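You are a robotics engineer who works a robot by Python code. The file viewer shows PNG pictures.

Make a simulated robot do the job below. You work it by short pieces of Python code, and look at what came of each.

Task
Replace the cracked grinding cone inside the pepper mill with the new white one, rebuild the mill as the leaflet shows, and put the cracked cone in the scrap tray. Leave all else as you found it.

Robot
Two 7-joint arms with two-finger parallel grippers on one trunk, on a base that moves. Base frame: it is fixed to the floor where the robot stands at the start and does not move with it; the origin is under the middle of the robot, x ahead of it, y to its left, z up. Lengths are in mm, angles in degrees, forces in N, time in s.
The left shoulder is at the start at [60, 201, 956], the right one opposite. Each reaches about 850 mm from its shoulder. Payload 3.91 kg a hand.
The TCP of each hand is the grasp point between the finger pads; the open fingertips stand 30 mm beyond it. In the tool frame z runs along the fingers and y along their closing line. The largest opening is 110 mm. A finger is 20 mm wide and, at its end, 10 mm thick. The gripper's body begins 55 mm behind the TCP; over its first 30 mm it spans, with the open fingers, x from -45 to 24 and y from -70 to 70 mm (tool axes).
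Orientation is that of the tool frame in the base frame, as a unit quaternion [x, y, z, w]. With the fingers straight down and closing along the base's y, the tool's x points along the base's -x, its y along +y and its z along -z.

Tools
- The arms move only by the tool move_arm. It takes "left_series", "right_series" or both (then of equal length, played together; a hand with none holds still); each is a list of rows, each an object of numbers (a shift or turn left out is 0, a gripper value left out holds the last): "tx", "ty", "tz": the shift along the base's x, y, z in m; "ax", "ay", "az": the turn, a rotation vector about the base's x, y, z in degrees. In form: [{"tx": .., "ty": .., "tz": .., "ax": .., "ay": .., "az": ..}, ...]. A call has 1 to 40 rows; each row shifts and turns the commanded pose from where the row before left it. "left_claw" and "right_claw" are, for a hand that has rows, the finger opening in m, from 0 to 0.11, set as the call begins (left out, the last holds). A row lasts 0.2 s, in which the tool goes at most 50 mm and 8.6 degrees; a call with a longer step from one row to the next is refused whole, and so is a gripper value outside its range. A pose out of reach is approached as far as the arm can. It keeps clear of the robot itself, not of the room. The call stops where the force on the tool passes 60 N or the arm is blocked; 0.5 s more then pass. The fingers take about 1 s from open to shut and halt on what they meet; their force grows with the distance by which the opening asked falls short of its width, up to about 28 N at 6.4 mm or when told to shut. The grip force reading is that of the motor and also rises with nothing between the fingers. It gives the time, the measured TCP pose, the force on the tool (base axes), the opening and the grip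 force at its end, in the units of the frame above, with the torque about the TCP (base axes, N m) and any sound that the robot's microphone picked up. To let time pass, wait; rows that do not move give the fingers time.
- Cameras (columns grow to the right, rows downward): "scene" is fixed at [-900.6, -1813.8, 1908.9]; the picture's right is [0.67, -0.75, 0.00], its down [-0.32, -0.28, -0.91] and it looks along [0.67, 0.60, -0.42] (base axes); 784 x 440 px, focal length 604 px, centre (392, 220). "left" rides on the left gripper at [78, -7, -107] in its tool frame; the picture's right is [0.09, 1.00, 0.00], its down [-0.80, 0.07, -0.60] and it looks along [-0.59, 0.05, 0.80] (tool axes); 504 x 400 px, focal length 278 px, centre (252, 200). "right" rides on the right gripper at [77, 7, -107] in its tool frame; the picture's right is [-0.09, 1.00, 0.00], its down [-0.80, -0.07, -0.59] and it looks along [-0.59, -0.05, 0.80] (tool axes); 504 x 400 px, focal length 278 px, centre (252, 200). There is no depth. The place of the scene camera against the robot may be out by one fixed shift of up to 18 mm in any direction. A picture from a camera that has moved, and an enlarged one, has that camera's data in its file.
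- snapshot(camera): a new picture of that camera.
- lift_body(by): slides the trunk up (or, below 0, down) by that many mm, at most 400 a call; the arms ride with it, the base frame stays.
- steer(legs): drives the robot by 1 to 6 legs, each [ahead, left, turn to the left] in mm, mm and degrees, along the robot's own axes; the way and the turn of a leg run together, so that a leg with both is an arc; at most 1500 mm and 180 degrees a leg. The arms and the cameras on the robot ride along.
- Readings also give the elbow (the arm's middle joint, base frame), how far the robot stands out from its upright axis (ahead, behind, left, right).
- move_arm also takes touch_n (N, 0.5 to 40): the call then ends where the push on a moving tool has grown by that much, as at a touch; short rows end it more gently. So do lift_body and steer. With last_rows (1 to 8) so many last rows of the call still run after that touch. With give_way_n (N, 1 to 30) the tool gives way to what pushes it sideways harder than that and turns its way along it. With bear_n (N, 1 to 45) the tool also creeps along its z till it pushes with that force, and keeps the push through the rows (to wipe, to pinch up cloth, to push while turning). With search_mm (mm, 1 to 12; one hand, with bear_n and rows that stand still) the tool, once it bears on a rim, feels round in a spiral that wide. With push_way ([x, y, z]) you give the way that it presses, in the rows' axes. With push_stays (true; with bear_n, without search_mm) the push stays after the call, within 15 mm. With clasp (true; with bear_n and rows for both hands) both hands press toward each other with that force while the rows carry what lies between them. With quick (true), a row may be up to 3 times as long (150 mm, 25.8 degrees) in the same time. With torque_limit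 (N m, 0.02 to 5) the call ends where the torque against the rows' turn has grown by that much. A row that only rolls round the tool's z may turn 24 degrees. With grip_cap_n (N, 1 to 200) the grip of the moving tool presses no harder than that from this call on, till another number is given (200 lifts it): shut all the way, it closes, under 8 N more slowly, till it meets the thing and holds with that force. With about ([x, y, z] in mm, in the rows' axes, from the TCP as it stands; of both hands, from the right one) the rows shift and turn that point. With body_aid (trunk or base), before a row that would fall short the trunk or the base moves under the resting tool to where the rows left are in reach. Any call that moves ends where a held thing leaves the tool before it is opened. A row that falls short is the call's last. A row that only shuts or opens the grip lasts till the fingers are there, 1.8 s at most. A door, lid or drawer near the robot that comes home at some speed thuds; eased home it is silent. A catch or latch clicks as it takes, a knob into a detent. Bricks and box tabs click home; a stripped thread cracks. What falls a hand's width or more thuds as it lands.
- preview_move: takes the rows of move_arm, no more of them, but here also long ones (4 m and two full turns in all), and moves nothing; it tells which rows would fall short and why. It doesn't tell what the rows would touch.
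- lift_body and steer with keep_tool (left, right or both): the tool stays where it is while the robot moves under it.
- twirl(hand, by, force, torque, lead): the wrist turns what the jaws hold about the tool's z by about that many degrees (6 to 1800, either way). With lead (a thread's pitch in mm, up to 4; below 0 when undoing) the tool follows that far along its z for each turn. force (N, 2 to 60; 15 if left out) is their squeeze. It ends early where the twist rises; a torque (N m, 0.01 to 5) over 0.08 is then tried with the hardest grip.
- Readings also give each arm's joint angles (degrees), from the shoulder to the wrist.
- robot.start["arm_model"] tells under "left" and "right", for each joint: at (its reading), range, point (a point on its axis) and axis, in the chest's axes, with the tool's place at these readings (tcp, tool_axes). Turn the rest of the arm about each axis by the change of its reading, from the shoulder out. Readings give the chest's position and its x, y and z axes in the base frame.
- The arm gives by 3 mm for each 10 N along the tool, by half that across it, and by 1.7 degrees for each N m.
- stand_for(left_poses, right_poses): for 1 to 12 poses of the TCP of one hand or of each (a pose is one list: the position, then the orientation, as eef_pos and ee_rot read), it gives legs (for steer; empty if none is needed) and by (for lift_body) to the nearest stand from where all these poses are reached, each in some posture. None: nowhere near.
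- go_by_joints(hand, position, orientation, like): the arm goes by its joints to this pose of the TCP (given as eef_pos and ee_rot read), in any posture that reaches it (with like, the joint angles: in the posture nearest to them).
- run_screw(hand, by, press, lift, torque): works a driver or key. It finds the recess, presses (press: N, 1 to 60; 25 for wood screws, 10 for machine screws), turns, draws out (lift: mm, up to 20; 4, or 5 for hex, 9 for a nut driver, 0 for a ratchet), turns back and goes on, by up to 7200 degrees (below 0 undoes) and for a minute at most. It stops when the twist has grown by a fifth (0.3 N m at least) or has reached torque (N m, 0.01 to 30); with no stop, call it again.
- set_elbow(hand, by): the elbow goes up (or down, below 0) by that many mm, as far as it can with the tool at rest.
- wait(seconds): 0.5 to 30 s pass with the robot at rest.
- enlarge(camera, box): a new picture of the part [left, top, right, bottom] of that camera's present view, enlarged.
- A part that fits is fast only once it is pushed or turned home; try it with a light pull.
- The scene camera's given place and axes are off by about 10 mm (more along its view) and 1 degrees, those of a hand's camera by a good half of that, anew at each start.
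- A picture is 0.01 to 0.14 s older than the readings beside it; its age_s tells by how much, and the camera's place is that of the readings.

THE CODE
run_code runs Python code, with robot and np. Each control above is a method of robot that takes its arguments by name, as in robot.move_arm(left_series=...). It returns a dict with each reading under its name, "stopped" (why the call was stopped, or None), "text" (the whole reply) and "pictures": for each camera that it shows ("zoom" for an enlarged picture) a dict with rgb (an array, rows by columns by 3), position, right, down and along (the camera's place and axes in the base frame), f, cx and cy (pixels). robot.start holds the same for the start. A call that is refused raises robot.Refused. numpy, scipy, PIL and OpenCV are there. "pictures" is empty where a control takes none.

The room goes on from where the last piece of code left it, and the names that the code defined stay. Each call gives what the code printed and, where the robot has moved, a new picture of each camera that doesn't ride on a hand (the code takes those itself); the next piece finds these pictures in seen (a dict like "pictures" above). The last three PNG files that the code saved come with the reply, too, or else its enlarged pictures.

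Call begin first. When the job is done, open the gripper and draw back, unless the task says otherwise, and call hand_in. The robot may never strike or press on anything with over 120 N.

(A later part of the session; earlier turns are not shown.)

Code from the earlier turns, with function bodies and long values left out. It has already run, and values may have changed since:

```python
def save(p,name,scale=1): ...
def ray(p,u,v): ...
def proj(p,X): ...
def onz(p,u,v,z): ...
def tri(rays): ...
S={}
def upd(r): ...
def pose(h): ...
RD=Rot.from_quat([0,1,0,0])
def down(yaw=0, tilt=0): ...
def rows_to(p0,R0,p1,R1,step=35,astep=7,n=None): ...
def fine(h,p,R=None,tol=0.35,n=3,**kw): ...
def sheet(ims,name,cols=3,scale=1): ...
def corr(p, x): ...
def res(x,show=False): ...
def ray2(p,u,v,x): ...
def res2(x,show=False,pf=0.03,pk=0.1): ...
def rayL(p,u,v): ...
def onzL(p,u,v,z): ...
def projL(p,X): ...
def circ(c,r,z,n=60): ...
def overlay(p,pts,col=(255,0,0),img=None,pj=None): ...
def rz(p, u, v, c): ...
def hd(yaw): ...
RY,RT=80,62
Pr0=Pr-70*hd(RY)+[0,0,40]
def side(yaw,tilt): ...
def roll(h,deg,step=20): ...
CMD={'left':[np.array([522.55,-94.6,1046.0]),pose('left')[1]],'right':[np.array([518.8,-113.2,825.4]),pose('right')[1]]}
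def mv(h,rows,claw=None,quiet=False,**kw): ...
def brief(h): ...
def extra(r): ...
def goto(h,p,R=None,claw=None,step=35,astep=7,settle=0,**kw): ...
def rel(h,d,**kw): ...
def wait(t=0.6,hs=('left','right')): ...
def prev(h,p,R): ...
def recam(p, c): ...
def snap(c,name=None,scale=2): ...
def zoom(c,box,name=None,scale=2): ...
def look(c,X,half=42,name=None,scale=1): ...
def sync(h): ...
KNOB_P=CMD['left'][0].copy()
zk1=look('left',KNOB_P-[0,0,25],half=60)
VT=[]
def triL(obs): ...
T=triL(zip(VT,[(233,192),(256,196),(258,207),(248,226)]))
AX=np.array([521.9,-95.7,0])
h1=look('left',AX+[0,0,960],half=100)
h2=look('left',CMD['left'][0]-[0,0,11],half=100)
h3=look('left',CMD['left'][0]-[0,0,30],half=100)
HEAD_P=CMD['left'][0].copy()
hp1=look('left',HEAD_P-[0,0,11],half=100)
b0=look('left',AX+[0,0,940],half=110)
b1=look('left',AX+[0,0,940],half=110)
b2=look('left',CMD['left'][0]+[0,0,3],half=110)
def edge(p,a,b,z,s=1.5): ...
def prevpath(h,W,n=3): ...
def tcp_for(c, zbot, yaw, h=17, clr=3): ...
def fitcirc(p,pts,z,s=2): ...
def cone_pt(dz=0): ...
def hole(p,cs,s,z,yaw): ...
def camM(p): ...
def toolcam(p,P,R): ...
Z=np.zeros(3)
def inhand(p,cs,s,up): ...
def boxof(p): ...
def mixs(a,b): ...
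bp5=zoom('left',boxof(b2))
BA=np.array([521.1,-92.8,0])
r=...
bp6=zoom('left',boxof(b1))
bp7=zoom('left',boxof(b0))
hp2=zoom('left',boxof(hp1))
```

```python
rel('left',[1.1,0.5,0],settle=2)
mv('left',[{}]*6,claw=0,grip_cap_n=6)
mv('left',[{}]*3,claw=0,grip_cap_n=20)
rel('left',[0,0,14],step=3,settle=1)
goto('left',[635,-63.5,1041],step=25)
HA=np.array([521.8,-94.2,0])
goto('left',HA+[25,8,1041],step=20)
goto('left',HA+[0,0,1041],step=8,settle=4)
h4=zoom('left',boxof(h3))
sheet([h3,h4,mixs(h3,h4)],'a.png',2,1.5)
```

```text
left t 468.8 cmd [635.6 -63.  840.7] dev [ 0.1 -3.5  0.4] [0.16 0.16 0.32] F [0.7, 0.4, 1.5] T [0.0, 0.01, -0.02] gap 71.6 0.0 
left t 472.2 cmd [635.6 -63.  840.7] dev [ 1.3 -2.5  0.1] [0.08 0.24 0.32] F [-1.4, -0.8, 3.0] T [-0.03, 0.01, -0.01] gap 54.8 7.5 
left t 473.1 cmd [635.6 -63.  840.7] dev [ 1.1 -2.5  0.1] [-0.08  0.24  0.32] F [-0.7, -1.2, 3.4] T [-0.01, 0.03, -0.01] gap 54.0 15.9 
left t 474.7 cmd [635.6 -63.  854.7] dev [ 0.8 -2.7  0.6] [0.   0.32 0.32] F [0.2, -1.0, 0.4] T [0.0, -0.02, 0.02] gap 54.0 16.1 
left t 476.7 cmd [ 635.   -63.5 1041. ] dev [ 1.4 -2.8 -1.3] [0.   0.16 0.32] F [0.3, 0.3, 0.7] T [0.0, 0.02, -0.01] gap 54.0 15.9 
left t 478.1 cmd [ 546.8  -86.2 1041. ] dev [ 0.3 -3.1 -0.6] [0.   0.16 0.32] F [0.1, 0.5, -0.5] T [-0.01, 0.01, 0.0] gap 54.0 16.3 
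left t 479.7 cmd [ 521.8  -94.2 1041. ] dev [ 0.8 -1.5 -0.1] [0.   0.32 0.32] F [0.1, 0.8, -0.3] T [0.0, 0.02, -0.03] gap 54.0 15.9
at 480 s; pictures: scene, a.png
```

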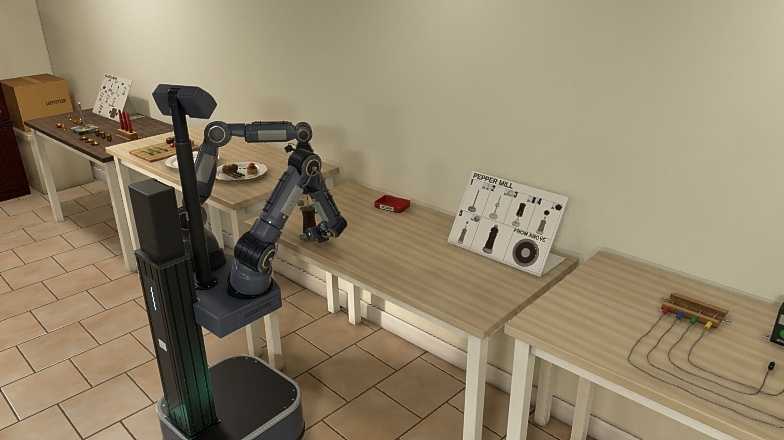

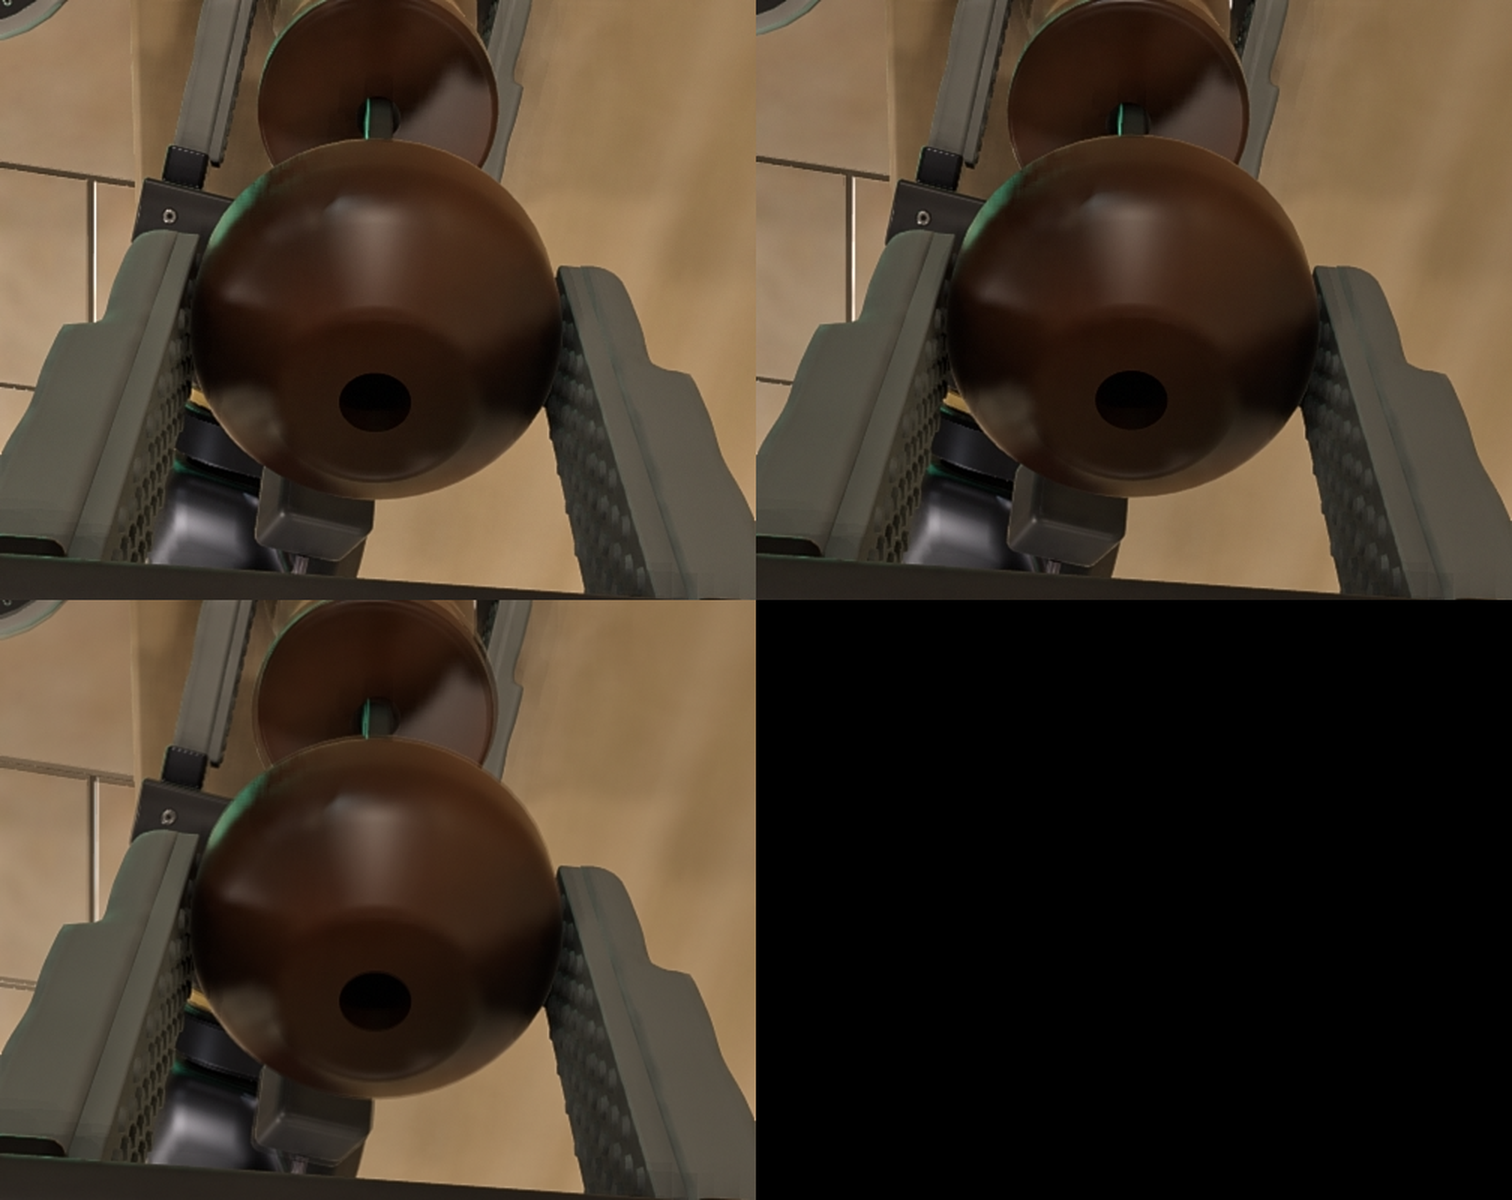

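```python
HA=np.array([521.3,-95.1,0])
r=goto('left',HA+[0,0,1030],step=3,touch_n=3)
if not r['stopped']: r=goto('left',HA+[0,0,979],step=1.5,touch_n=3)
h5=zoom('left',boxof(h2))
if not r['stopped']: r=goto('left',HA+[0,0,966],step=1,touch_n=4)
wait(0.5)
h6=zoom('left',boxof(h1))
sheet([h2,h5,h1,h6],'a.png',2,1.5)
```

```text
left t 480.9 cmd [ 521.3  -95.1 1030. ] dev [ 1.9 -1.7  0.3] [0.   0.32 0.32] F [0.8, 0.3, 0.1] T [0.01, 0.04, 0.01] gap 54.0 16.2 
left t 488.3 cmd [521.3 -95.1 979. ] dev [-0.3 -2.2 -1.7] [0.   0.32 0.49] F [-1.1, 0.6, -1.4] T [-0.02, 0.03, 0.02] gap 54.0 16.1 
left t 490.4 cmd [521.3 -95.1 972.2] dev [ 1.8 -2.5  0. ] [0.08 0.24 0.32] F [0.5, 0.8, -0.1] T [0.02, 0.0, 0.02] gap 54.0 15.6 STOP
  >> stopped in row 8 (left hand): the force on the tool changed by as much as was asked; the commanded pose now lies on the row's line, as far along as the tool got
left t 490.9 cmd [521.3 -95.1 972.2] dev [ 1.8 -2.5  0. ] [0.08 0.24 0.32] F [-1.0, 0.8, -0.4] T [-0.02, 0.03, 0.0] gap 54.0 16.2 
right t 490.9 cmd [ 518.8 -113.2  825.4] dev [0.1 1.  1.4] [-0.46  0.12  0.33] F [-0.1, -2.6, -0.1] T [-0.02, 0.09, 0.11] gap 71.1 27.0
at 491 s; pictures: scene, a.png
```

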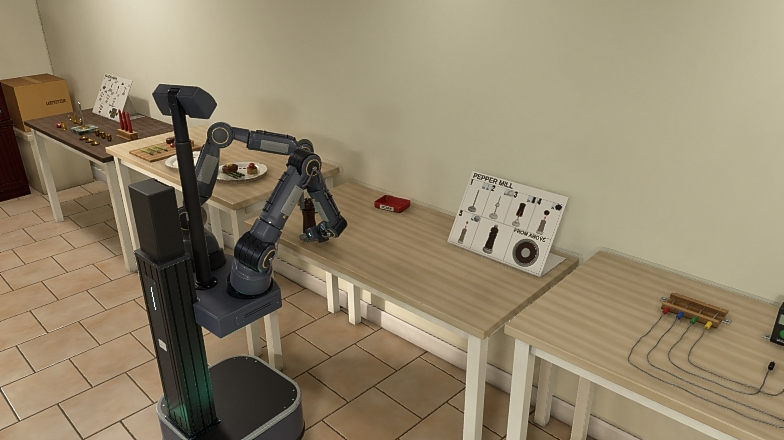

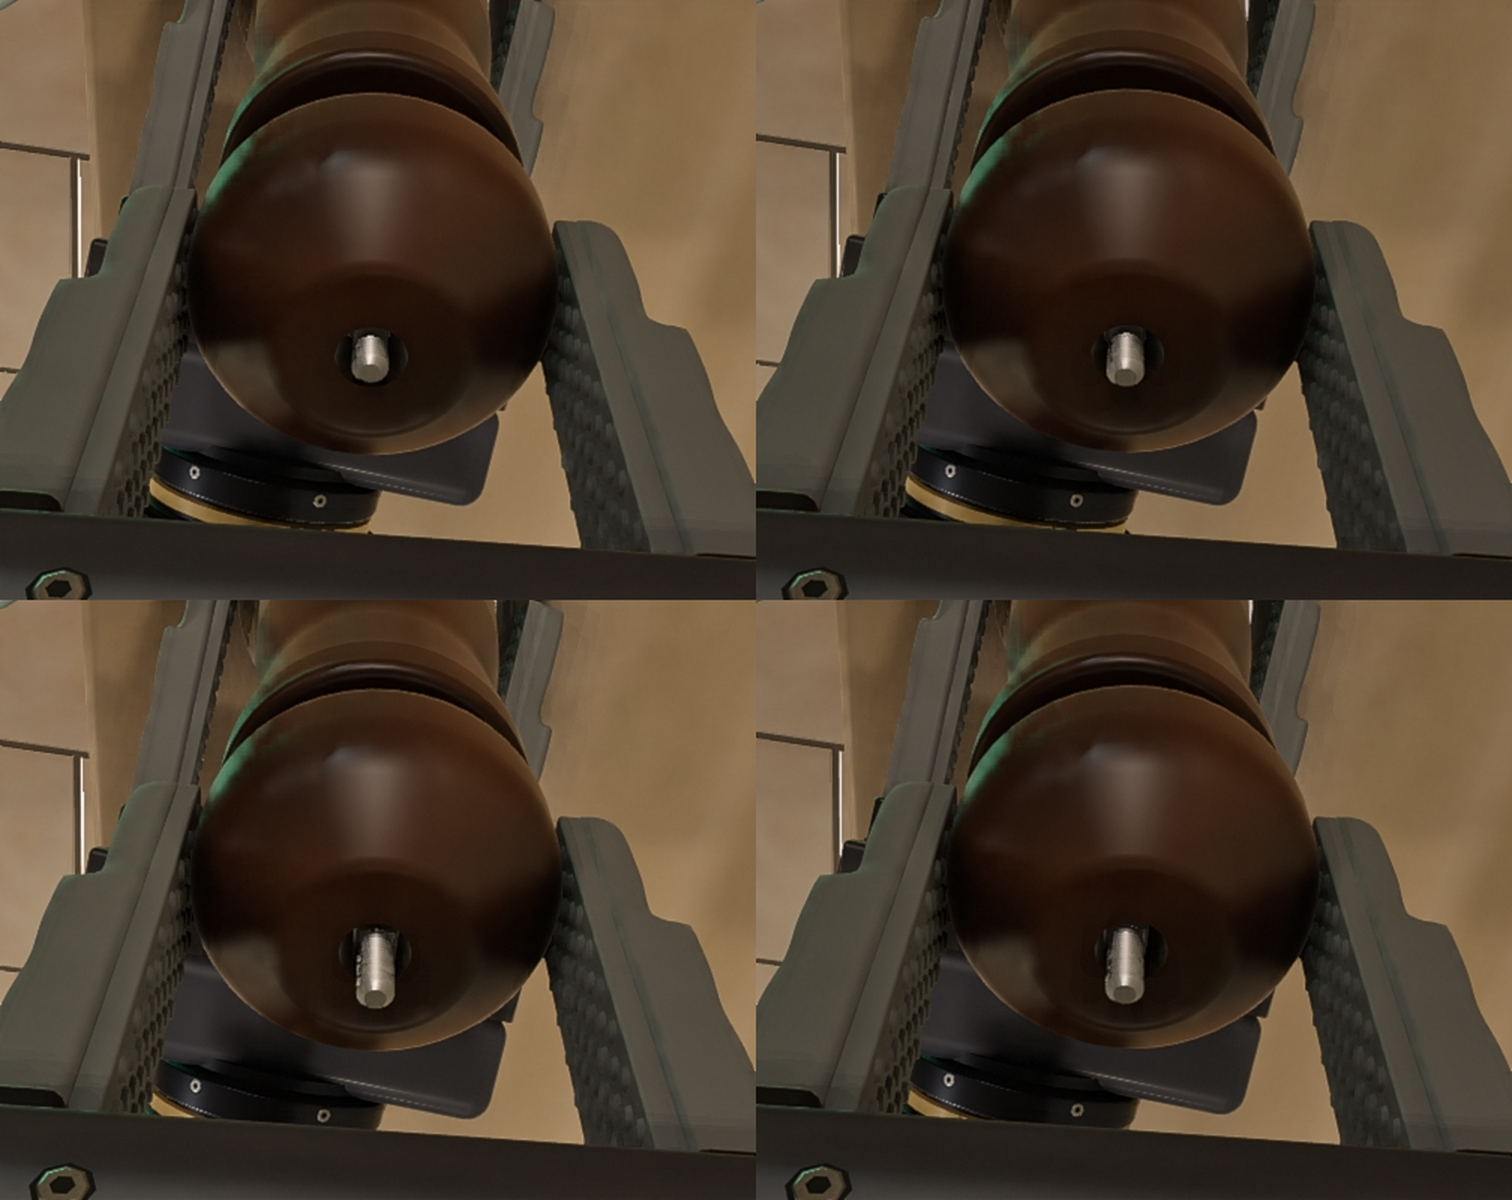

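```python
rel('left',[-0.6,0,-0.5],settle=1)
mv('left',[{}]*5,claw=72)
goto('left',HA+[0,0,1030],step=12)
goto('left',[522,-95,1030],down(-90),settle=3)
t1=zoom('left',boxof(VT[2]))
goto('left',[600,-50,1030],down(-30),claw=40)
goto('left',[690,-19.5,960],down(0),step=25)
goto('left',[690,-19.5,878],down(0),step=20)
goto('left',[690,-19.5,KNOB_P[2]],down(0),step=5,touch_n=3)
wait(0.5,['left'])
zk3=zoom('left',boxof(zk1))
sheet([VT[2],t1,mixs(VT[2],t1),zk1,zk3,mixs(zk1,zk3)],'a.png',3,1)
```

```text
left t 491.3 cmd [520.7 -95.1 971.7] dev [ 2.  -2.9  0.4] [0.16 0.16 0.32] F [-0.4, 0.8, 2.8] T [0.0, -0.02, -0.03] gap 54.0 16.6 
left t 492.9 cmd [520.7 -95.1 971.7] dev [ 1.8 -2.5  0.6] [0.08 0.24 0.32] F [-0.4, -0.3, -0.3] T [0.02, 0.03, 0.05] gap 71.9 0.0 
left t 494.4 cmd [ 521.3  -95.1 1030. ] dev [ 0.9 -3.6  0.9] [0.08 0.24 0.32] F [-0.3, 0.2, 0.5] T [-0.01, -0.02, -0.01] gap 71.9 0.1 
left t 495.3 cmd [ 522.  -95. 1030.] dev [ 1.6 -3.5 -0.2] [0.08 0.24 0.32] F [0.4, 0.8, -0.1] T [-0.01, 0.0, -0.02] gap 71.9 0.0 
left t 497.6 cmd [ 600.  -50. 1030.] dev [ 2.7 -3.4  0.8] [0.01 0.47 0.57] F [-0.9, -0.2, -0.5] T [0.03, -0.01, -0.01] gap 40.1 0.1 
left t 499.1 cmd [690.  -19.5 960. ] dev [ 2.5 -3.2  3.1] [ 0.11 -0.    0.34] F [0.8, 0.2, -0.8] T [0.01, 0.01, 0.0] gap 40.1 0.0 
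left t 500.5 cmd [690.  -19.5 878. ] dev [ 1.5 -1.3  1.5] [ 0.11 -0.    0.23] F [-0.3, 0.0, 0.4] T [0.02, -0.03, -0.01] gap 40.1 0.1 
left t 502.8 cmd [690.  -19.5 837.8] dev [ 0.6 -4.  -1.6] [ 0.11 -0.11  0.23] F [0.5, 0.3, -0.7] T [0.0, -0.03, 0.0] gap 40.1 0.2 
left t 503.3 cmd [690.  -19.5 837.8] dev [ 0.7 -3.8 -1.2] [ 0.11 -0.11  0.23] F [0.4, 0.2, 0.9] T [0.04, 0.05, -0.01] gap 40.1 0.0
at 503 s; pictures: scene, a.png
```

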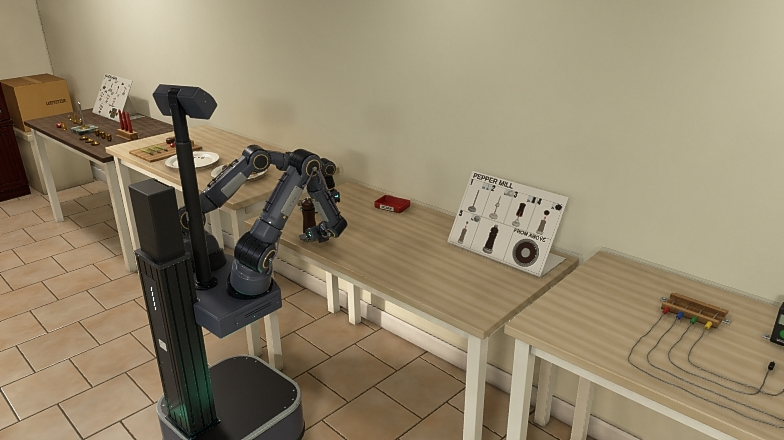

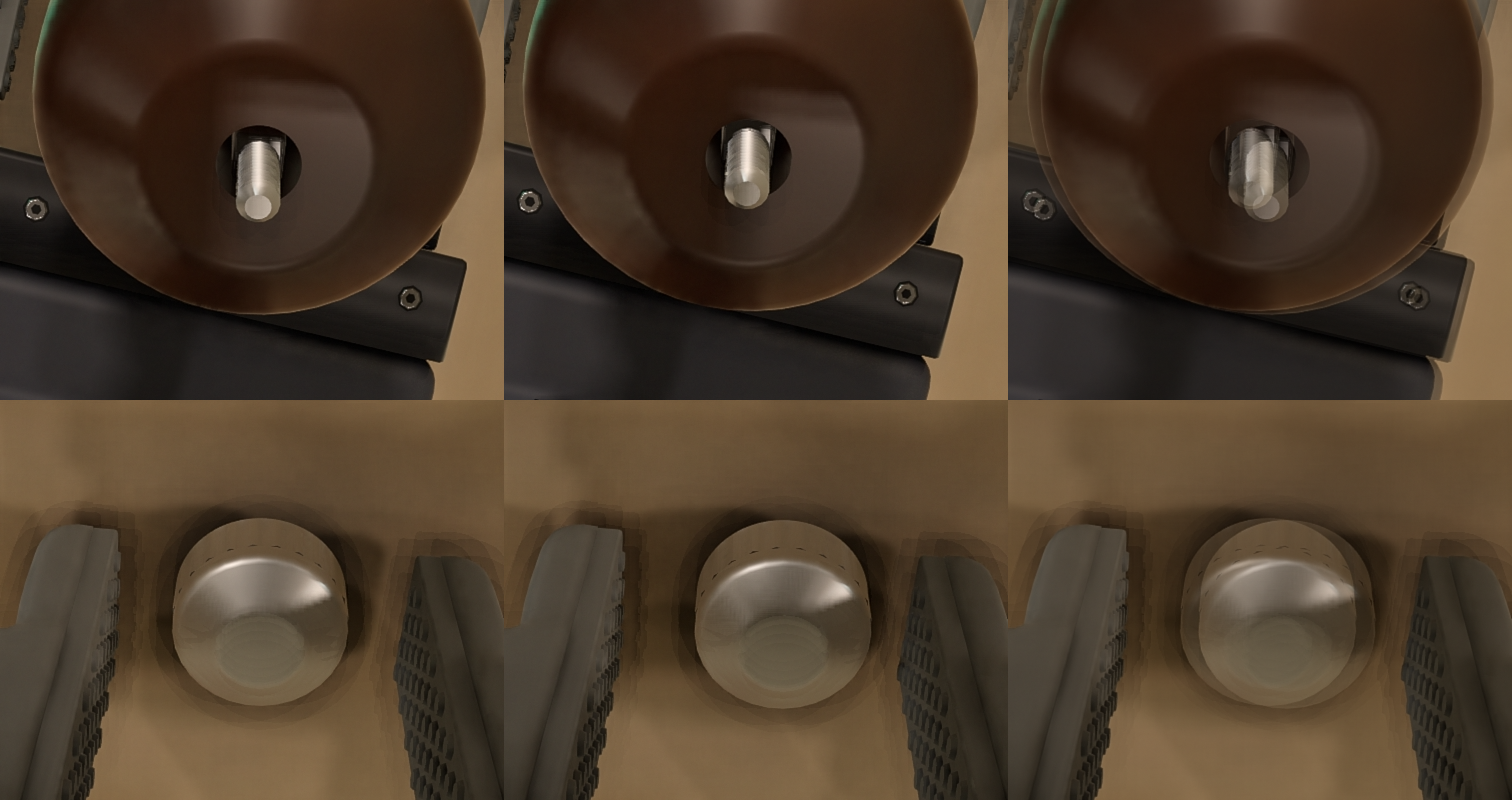

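```python
CMD['left'][0]=CMD['left'][0]+[0.9,-2.6,-0.3]
def tooldown(p): return toolcam(p,Z,down(0))
MP=np.array([77.6,-6.9,-106.8])
print('knob rel TCP',onzL(tooldown(zk3),279,251,-16.8), 'earlier',onzL(tooldown(zk1),260,249,-17.2))
d=onzL(tooldown(zk3),279,251,-16.8)
rel('left',[d[0],d[1],-2.3],step=1,touch_n=3,settle=3)
zk4=zoom('left',boxof(zk1),'a.png',2)
```

```text
knob rel TCP [  1.36729906   2.40030336 -16.8       ] earlier [  1.5308543   -0.13051194 -17.2       ]
left t 504.8 cmd [692.3 -19.7 835.2] dev [ 1.3 -0.4  0.2] [ 0.11 -0.11 -0.  ] F [-0.1, -0.3, 0.3] T [0.0, 0.0, 0.0] gap 40.1 0.0
at 505 s; pictures: scene, a.png
```

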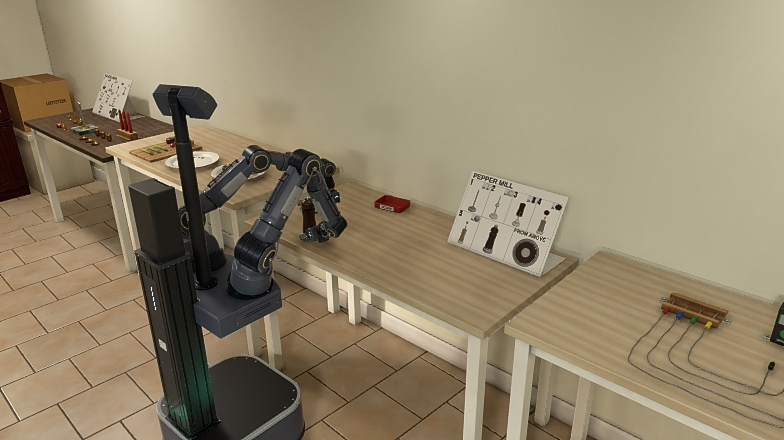

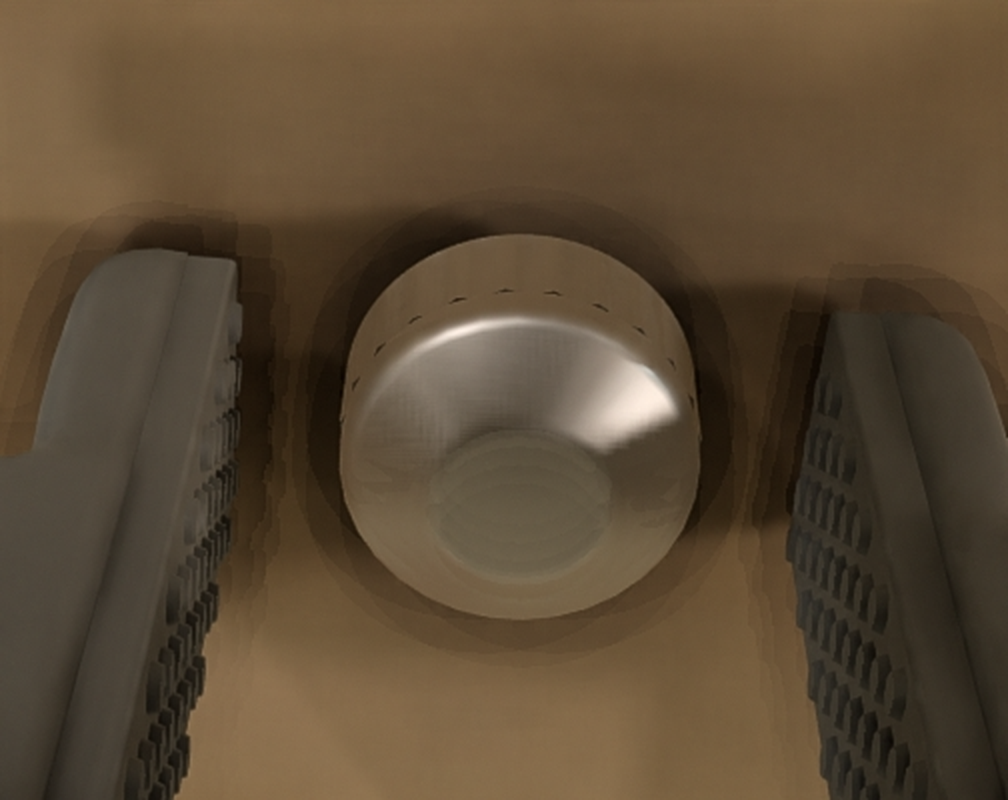

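```python
print('knob rel TCP',onzL(tooldown(zk4),260.5,251.5,-14.5))
mv('left',[{}]*6,claw=0,grip_cap_n=5)
mv('left',[{}]*3,claw=0,grip_cap_n=20)
rel('left',[0,0,15],step=3,settle=1)
zk5=zoom('left',boxof(zk1))
goto('left',[680,-20,1000],down(0),step=25)
goto('left',[600,-50,1050],down(0),step=25)
goto('left',[560,-95.7,1040],down(0),step=15,settle=4)
t2=look('left',T,half=30)
goto('left',[545,-95.7,1030],down(0),step=6,settle=4)
t3=look('left',T,half=42)
sheet([zk5,t2,t3],'a.png',2,1.5)
```

```text
knob rel TCP [  0.24738481  -0.17586127 -14.5       ]
left t 508.0 cmd [692.3 -19.7 835.2] dev [ 0.1 -1.3  0.5] [0.   0.   0.11] F [1.0, 1.8, 1.4] T [0.04, 0.01, 0.0] gap 23.8 5.6 
left t 508.7 cmd [692.3 -19.7 835.2] dev [ 0.2 -1.3  0.5] [0.   0.   0.11] F [-0.9, 0.4, 2.6] T [0.03, 0.01, 0.01] gap 23.5 16.6 
left t 510.1 cmd [692.3 -19.7 850.2] dev [-0.4 -0.3  0.8] [ 0.11 -0.11  0.23] F [0.3, -0.6, -0.2] T [0.0, 0.01, -0.01] gap 23.6 15.5 
left t 512.0 cmd [ 680.  -20. 1000.] dev [0.2 1.5 0.1] [-0.   -0.11  0.23] F [0.4, 0.3, 0.0] T [-0.01, -0.01, 0.02] gap 23.6 15.6 
left t 513.2 cmd [ 600.  -50. 1050.] dev [ 0.2  1.2 -0.9] [ 0.11 -0.11  0.23] F [-0.5, -0.4, -0.9] T [0.0, -0.04, 0.04] gap 23.6 16.0 
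left t 515.0 cmd [ 560.   -95.7 1040. ] dev [-0.9 -0.3 -1.9] [ 0.   -0.11  0.23] F [-0.2, -0.4, -0.5] T [0.0, -0.02, -0.01] gap 23.6 15.7 
left t 516.7 cmd [ 545.   -95.7 1030. ] dev [-0.9 -0.9 -1. ] [ 0.   -0.11  0.23] F [0.4, -0.3, -0.7] T [0.02, -0.01, 0.02] gap 23.6 15.7
at 517 s; pictures: scene, a.png
```

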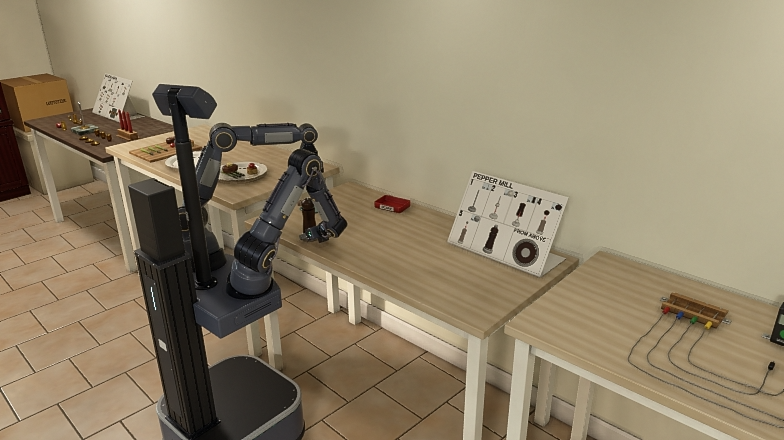

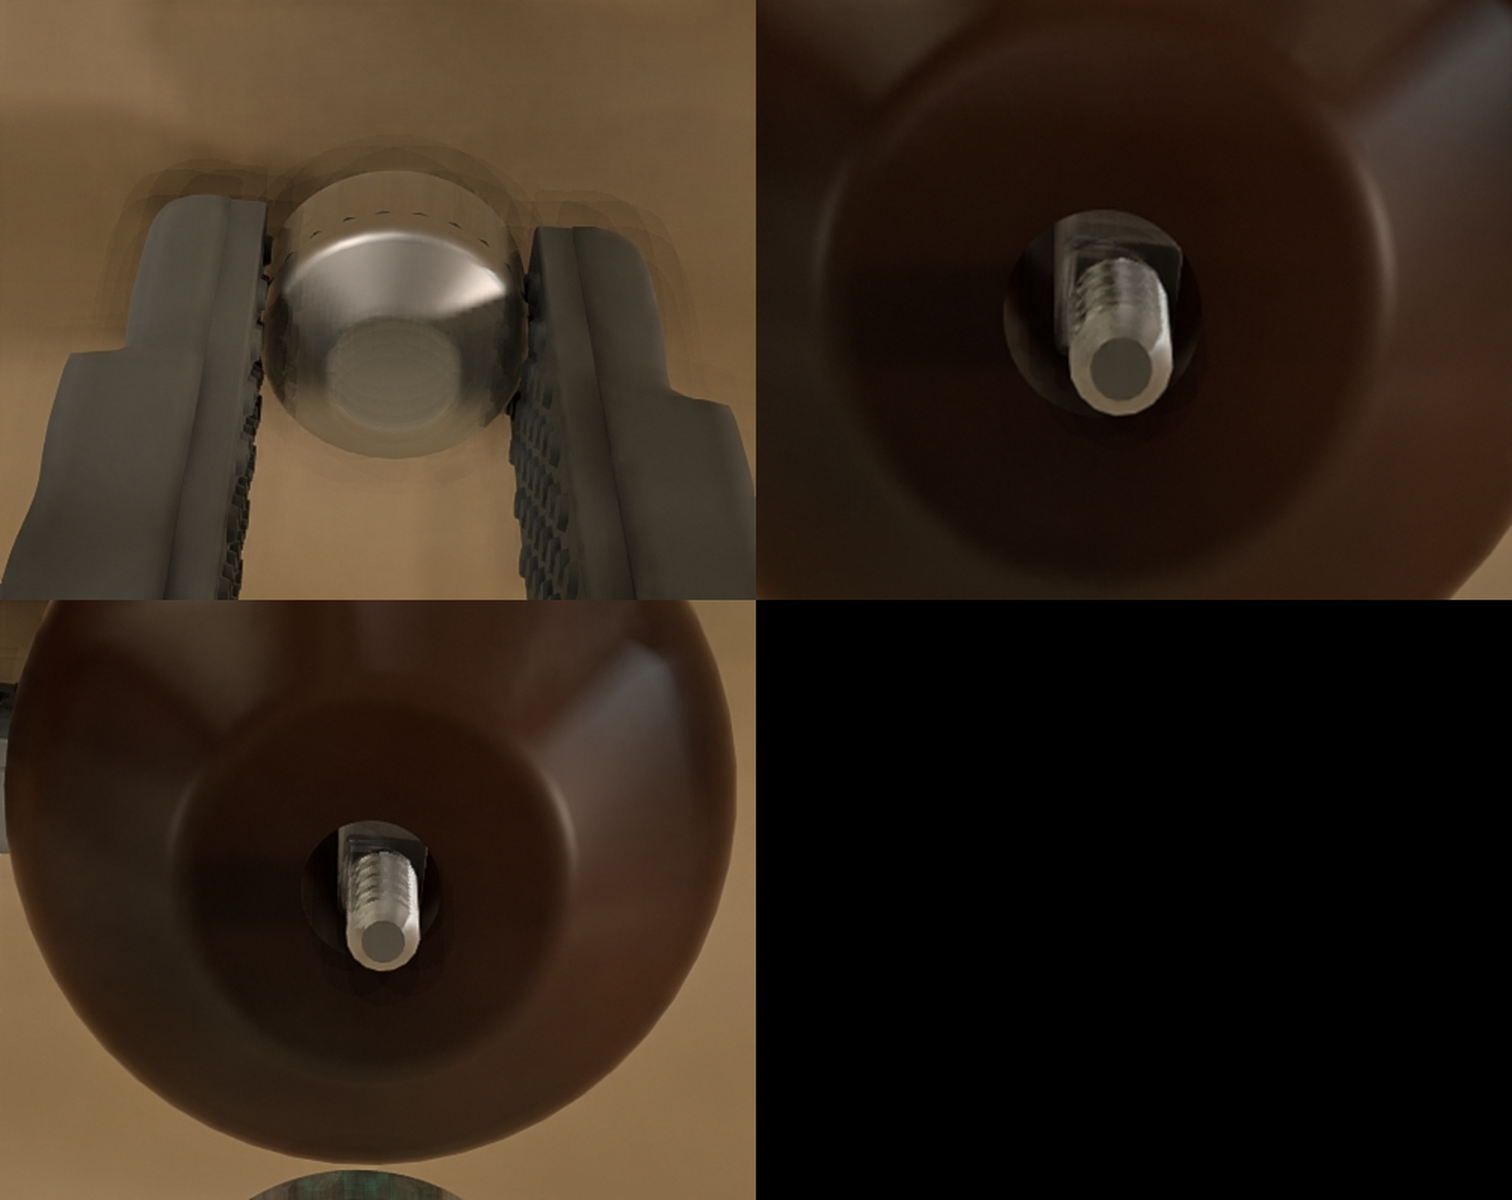

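```python
kn=onzL(tooldown(zk5),393/1.5,374/1.5,-14.5); print('knob in hand',kn)
for p,q in [(t2,((1120-756)/1.5,369/1.5)),(t3,(383/1.5,341/1.5))]:
    P=p['cmd'][0]; tt=toolcam(p,P,down(0)); print(onzL(tt,*q,983.6), onzL(tt,*q,984.6))
tip=onzL(toolcam(t3,t3['cmd'][0],down(0)),383/1.5,341/1.5,984.2)
KA=np.array([tip[0]-kn[0],tip[1]-kn[1],0]); print(KA)
goto('left',KA+[0,0,1030],step=5,settle=3)
t4=look('left',T,half=60)
r=goto('left',KA+[0,0,1008],step=1,touch_n=3)
wait(0.5)
t5=look('left',T,half=60)
sheet([t4,t5],'a.png',2,1.5)
z2=look('scene',AX+[0,0,975],half=25,name='b.png',scale=1.3)
```

```text
knob in hand [ -0.10164459  -0.01019943 -14.5       ]
[524.23040811 -95.63028331 983.6       ] [523.98537311 -95.67248161 984.6       ]
[523.86875105 -95.7039393  983.6       ] [523.51422828 -95.74836934 984.6       ]
[523.75768198 -95.7203979    0.        ]
left t 518.4 cmd [ 523.8  -95.7 1030. ] dev [-0.3  1.  -0.1] [ 0.11 -0.11  0.23] F [0.5, 0.6, -0.1] T [0.03, -0.03, -0.03] gap 23.6 15.8 
left t 523.2 cmd [ 523.8  -95.7 1010.9] dev [0.1 0.1 0. ] [ 0.   -0.11  0.11] F [0.6, -1.9, 0.5] T [-0.02, 0.02, 0.01] gap 23.6 15.9 STOP
  >> stopped in row 22 (left hand): the force on the tool changed by as much as was asked; the commanded pose now lies on the row's line, as far along as the tool got
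left t 523.8 cmd [ 523.8  -95.7 1010.9] dev [0.1 0.1 0. ] [ 0.   -0.11  0.11] F [-0.2, -1.4, -0.9] T [-0.03, -0.04, -0.05] gap 23.6 16.5 
right t 523.8 cmd [ 518.8 -113.2  825.4] dev [0.  1.1 1.5] [-0.54  0.06  0.29] F [0.3, -1.0, -0.1] T [-0.06, -0.03, 0.01] gap 71.1 27.4
at 524 s; pictures: scene, a.png, b.png
```

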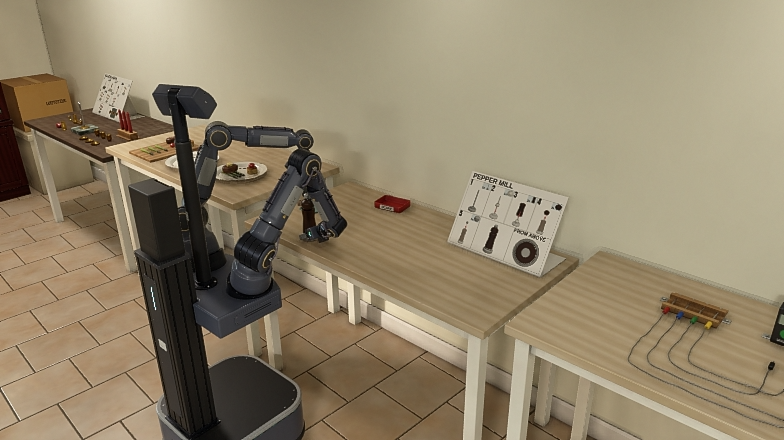

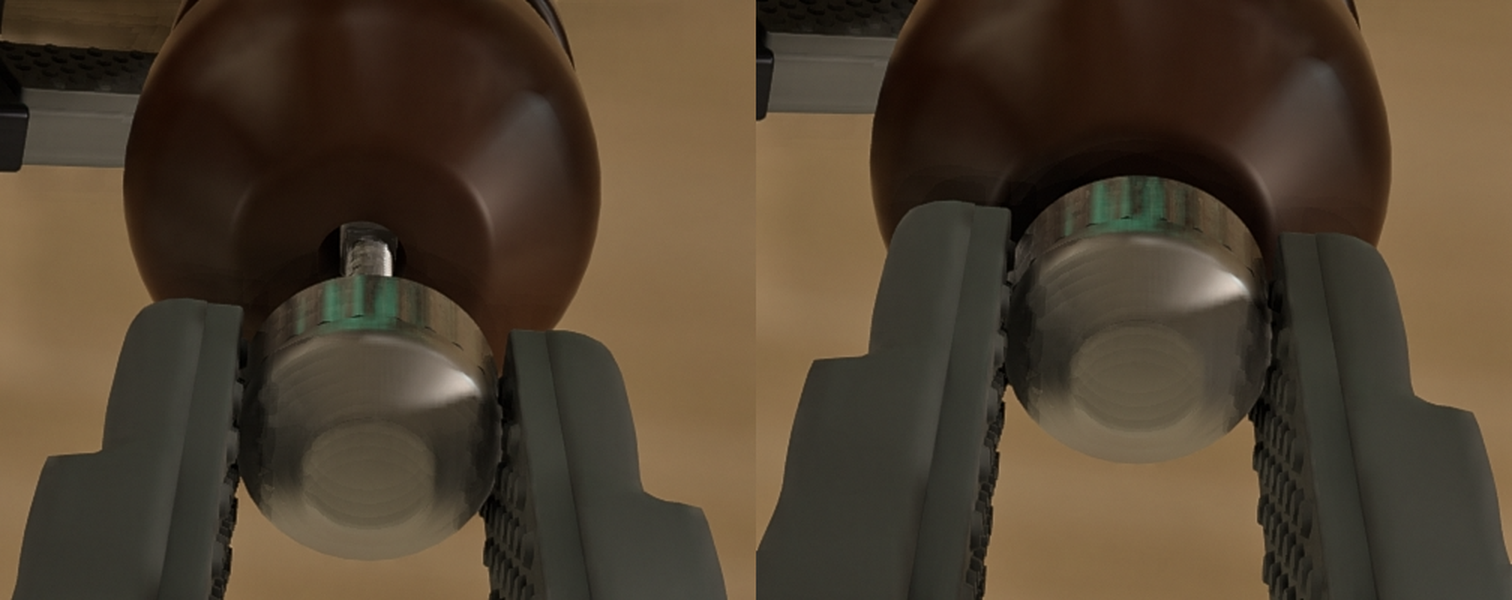

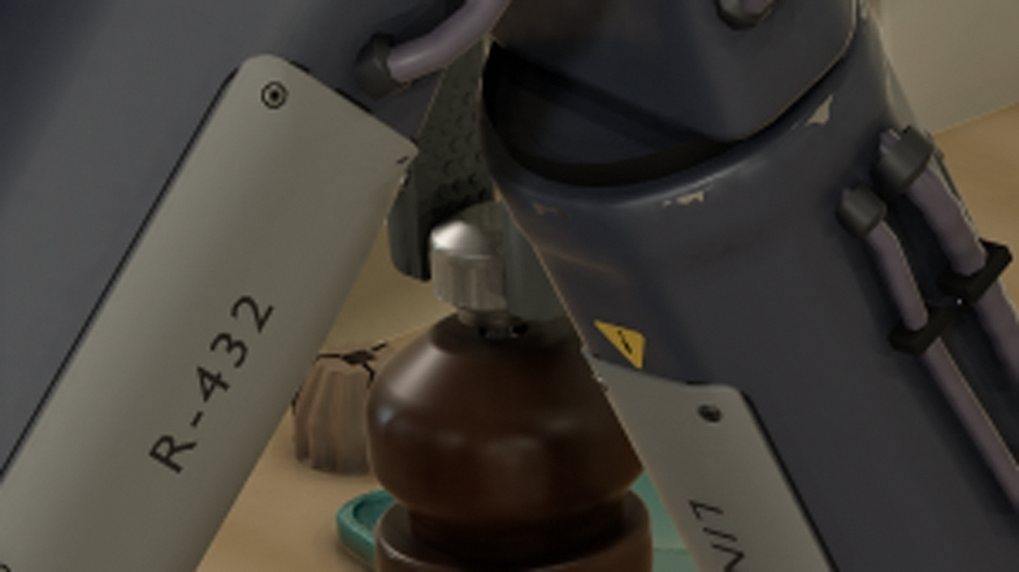

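```python
rel('left',[0,-0.3,-1.0],settle=2)
r=mv('left',[dict(az=-6,tz=-0.00002)]*25+[{}]*2,torque_limit=0.15); brief('right')
r=upd(robot.twirl(hand='left',by=570,force=15,lead=1.0)); extra(r); print(r['stopped']); brief('left'); brief('right'); print(S['left_eef_pos'],(pose('left')[1]*RD.inv()).as_euler('ZYX',degrees=True))
sync('left')
t6=look('left',T,half=60,name='a.png',scale=1.5)
z2=look('scene',AX+[0,0,975],half=25,name='b.png',scale=1.3)
```

```text
left t 524.4 cmd [ 523.8  -96.  1009.9] dev [0.2 0.1 0.9] [ 0.   -0.    0.11] F [-1.1, -1.1, 1.4] T [-0.01, 0.03, -0.03] gap 23.6 15.5 
left t 529.9 cmd [ 523.8  -96.  1009.4] dev [-1.6  0.   1.7] [0.02 0.36 0.27] F [-1.7, -0.4, 2.4] T [-0.03, -0.03, 0.0] gap 23.6 16.2 
right t 529.9 cmd [ 518.8 -113.2  825.4] dev [0.1 1.2 1.6] [-0.33  0.39  0.03] F [0.7, -0.4, 0.6] T [0.09, 0.18, -0.07] gap 71.1 26.9 
  >> fingers rolled: 570.0 | strokes: 4
None
left t 566.0 cmd [ 523.8  -96.  1009.4] dev [-2.4  1.5 -0.5] [  0.04   0.73 -29.66] F [0.7, 0.7, -0.8] T [0.01, -0.03, -0.01] gap 37.7 0.0 
right t 566.0 cmd [ 518.8 -113.2  825.4] dev [0.1 1.1 1.4] [-0.61  0.08  0.1 ] F [-0.7, -1.0, -0.6] T [0.0, -0.09, -0.17] gap 71.1 27.5 
[521.4, -94.5, 1008.9] [-179.65484025   -0.6868446    -0.23125168]
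at 566 s; pictures: scene, a.png, b.png
```

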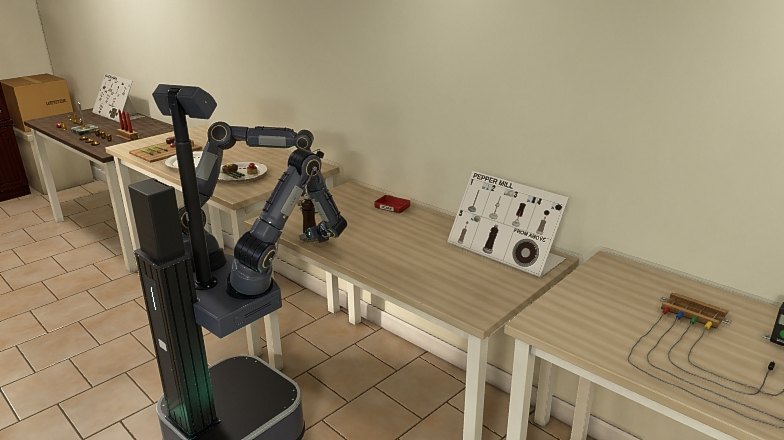

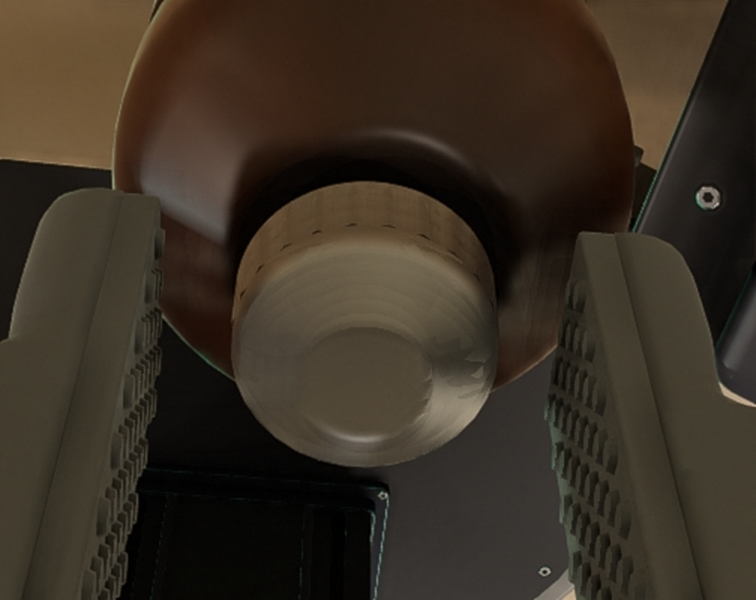

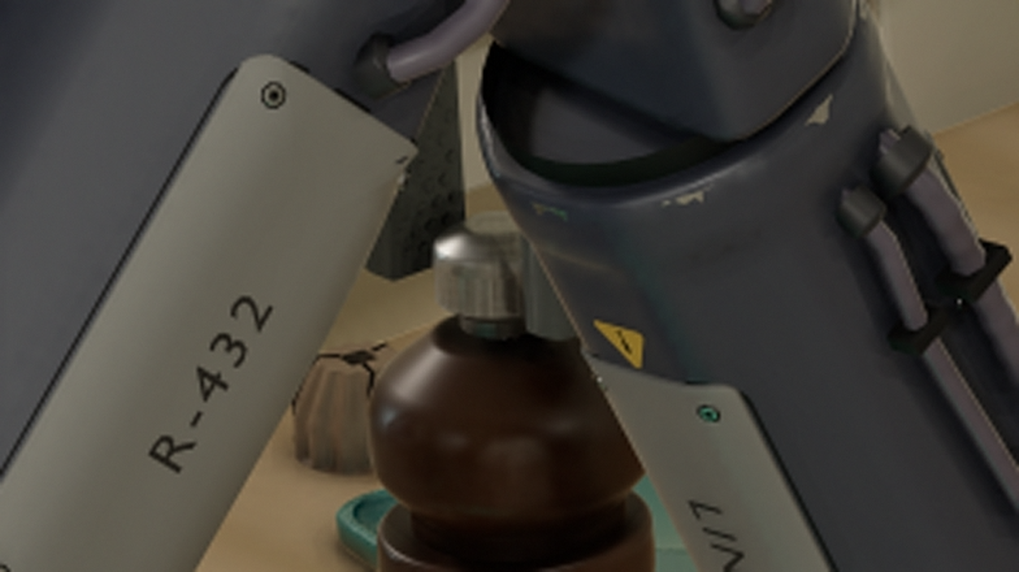

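```python
goto('left',CMD['left'][0]+[0.3,0,0.3],down(-179.7),settle=2)
r=upd(robot.twirl(hand='left',by=1080,force=15,lead=1.0)); extra(r); print(r['stopped']); brief('left'); brief('right'); print(S['left_eef_pos'],(pose('left')[1]*RD.inv()).as_euler('ZYX',degrees=True))
sync('left')
t6=look('left',T,half=60,name='a.png',scale=1.5)
z2=look('scene',AX+[0,0,975],half=25,name='b.png',scale=1.3)
```

```text
left t 566.7 cmd [ 521.7  -94.5 1009.2] dev [ 1.8 -0.8  0.3] [0.23 0.12 0.16] F [-0.6, 0.5, -0.8] T [0.02, -0.03, -0.01] gap 37.7 0.0 
  >> fingers rolled: 813.0 | strokes: 8 | stopped: it turns too hard, or the strokes slip, at about 0.23 N m
it turns too hard, or the strokes slip, at about 0.23 N m
left t 637.9 cmd [ 521.7  -94.5 1009.2] dev [-0.7 -1.9 -2.9] [  0.52  -0.17 171.1 ] F [-0.6, 0.0, -0.7] T [0.0, 0.01, 0.02] gap 37.6 0.0 STOP
right t 637.9 cmd [ 518.8 -113.2  825.4] dev [0.2 1.  1.4] [-0.4   0.05  0.29] F [0.4, -1.4, -0.6] T [-0.07, -0.26, -0.07] gap 71.1 26.9 STOP
[521.0, -96.4, 1006.3] [-8.60375082  0.35146504  0.08849789]
at 638 s; pictures: scene, a.png, b.png
```

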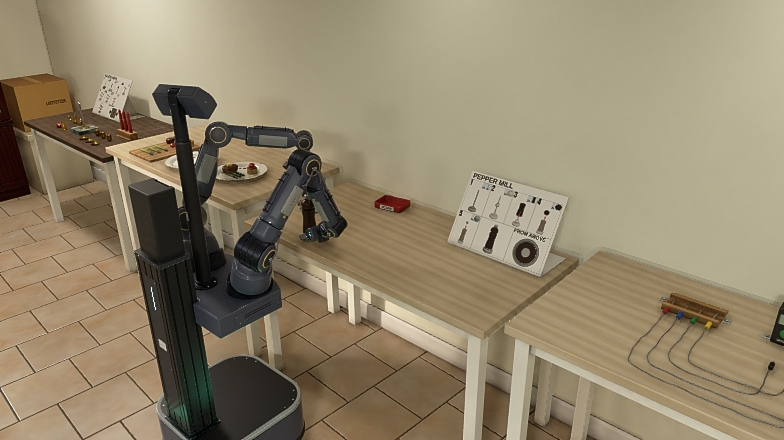

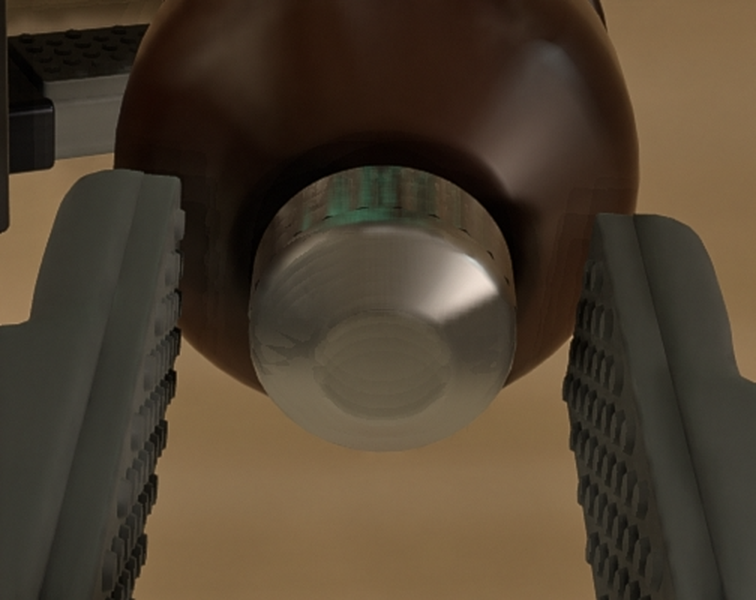

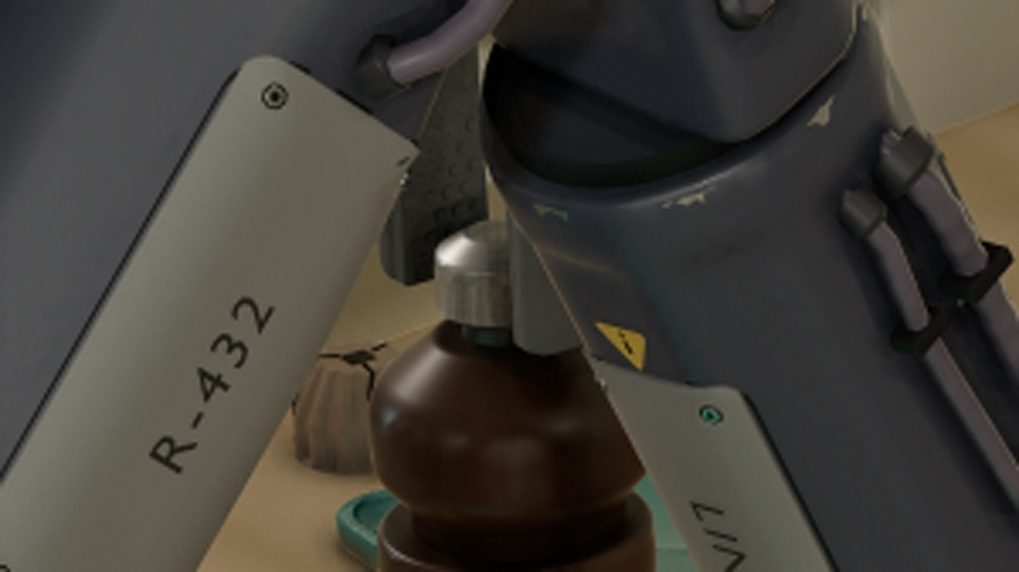

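```python
mv('left',[{}]*6,claw=0,grip_cap_n=15)
r=rel('left',[0,0,4],step=0.5,touch_n=6)
print('held fast' if r['stopped'] else 'CAME UP')
if r['stopped']:
    mv('left',[{}]*5,claw=50,grip_cap_n=200)
    rel('left',[0,0,45],step=10)
    goto('left',[540,0,1090],down(-10),step=25)
    mv('right',[{}]*6,claw=100)
    goto('right',CMD['right'][0]+[0,0,6]-6*hd(RY),step=3,touch_n=5)
    goto('right',Pr0,step=10,touch_n=6)
    wait(0.5)
    snap('right','a.png'); snap('left','b.png')
```

```text
left t 640.3 cmd [ 521.   -96.4 1006.3] dev [1.  0.8 0.7] [-0.23  0.02  0.11] F [1.1, 1.1, 1.5] T [0.02, -0.02, 0.05] gap 23.7 13.4 
left t 642.2 cmd [ 521.   -96.4 1007. ] dev [1.2 1.  0. ] [-0.11  0.12  0.  ] F [-1.6, -0.5, 0.1] T [-0.03, 0.01, -0.03] gap 23.7 12.8 STOP
  >> stopped in row 7 (left hand): the force on the tool changed by as much as was asked; the commanded pose now lies on the row's line, as far along as the tool got
held fast
left t 643.7 cmd [ 521.   -96.4 1007. ] dev [0.5 2.  1.5] [-0.11  0.12  0.  ] F [0.6, 0.0, -0.4] T [-0.01, -0.01, 0.01] gap 49.6 0.1 
left t 645.1 cmd [ 521.   -96.4 1052. ] dev [1.1 1.  1. ] [-0.1   0.24  0.  ] F [0.4, -0.3, -0.6] T [0.03, -0.02, -0.03] gap 49.6 0.1 
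left t 647.3 cmd [ 540.    0. 1090.] dev [-0.1 -0.8 -1.3] [-0.01 -0.11  0.24] F [-0.3, 0.1, -0.6] T [0.0, -0.03, 0.01] gap 49.6 0.1 
right t 649.0 cmd [ 518.8 -113.2  825.4] dev [0.3 1.5 1.7] [-0.58  0.11  0.22] F [0.2, -0.5, 0.3] T [-0.02, 0.04, -0.03] gap 100.1 0.1 
right t 650.0 cmd [ 517.8 -119.1  831.4] dev [-0.2  1.3  1.9] [-0.58  0.11  0.22] F [0.0, -0.1, 0.4] T [0.0, 0.0, 0.0] gap 100.1 0.1 
right t 653.5 cmd [ 506.4 -183.6  865.4] dev [-0.1  1.3  1.2] [-0.53  0.14  0.15] F [0.7, 0.2, 0.2] T [-0.02, 0.03, 0.05] gap 100.1 0.0 
left t 654.0 cmd [ 540.    0. 1090.] dev [-0.5 -1.  -0.9] [-0.12 -0.1   0.24] F [-0.1, -0.5, -0.3] T [-0.01, 0.02, 0.0] gap 49.6 0.1 
right t 654.0 cmd [ 506.4 -183.6  865.4] dev [-0.1  1.7  1.1] [-0.5   0.17  0.27] F [0.6, 0.3, -0.7] T [-0.03, -0.01, 0.0] gap 100.1 0.0
at 654 s; pictures: scene, a.png, b.png
```

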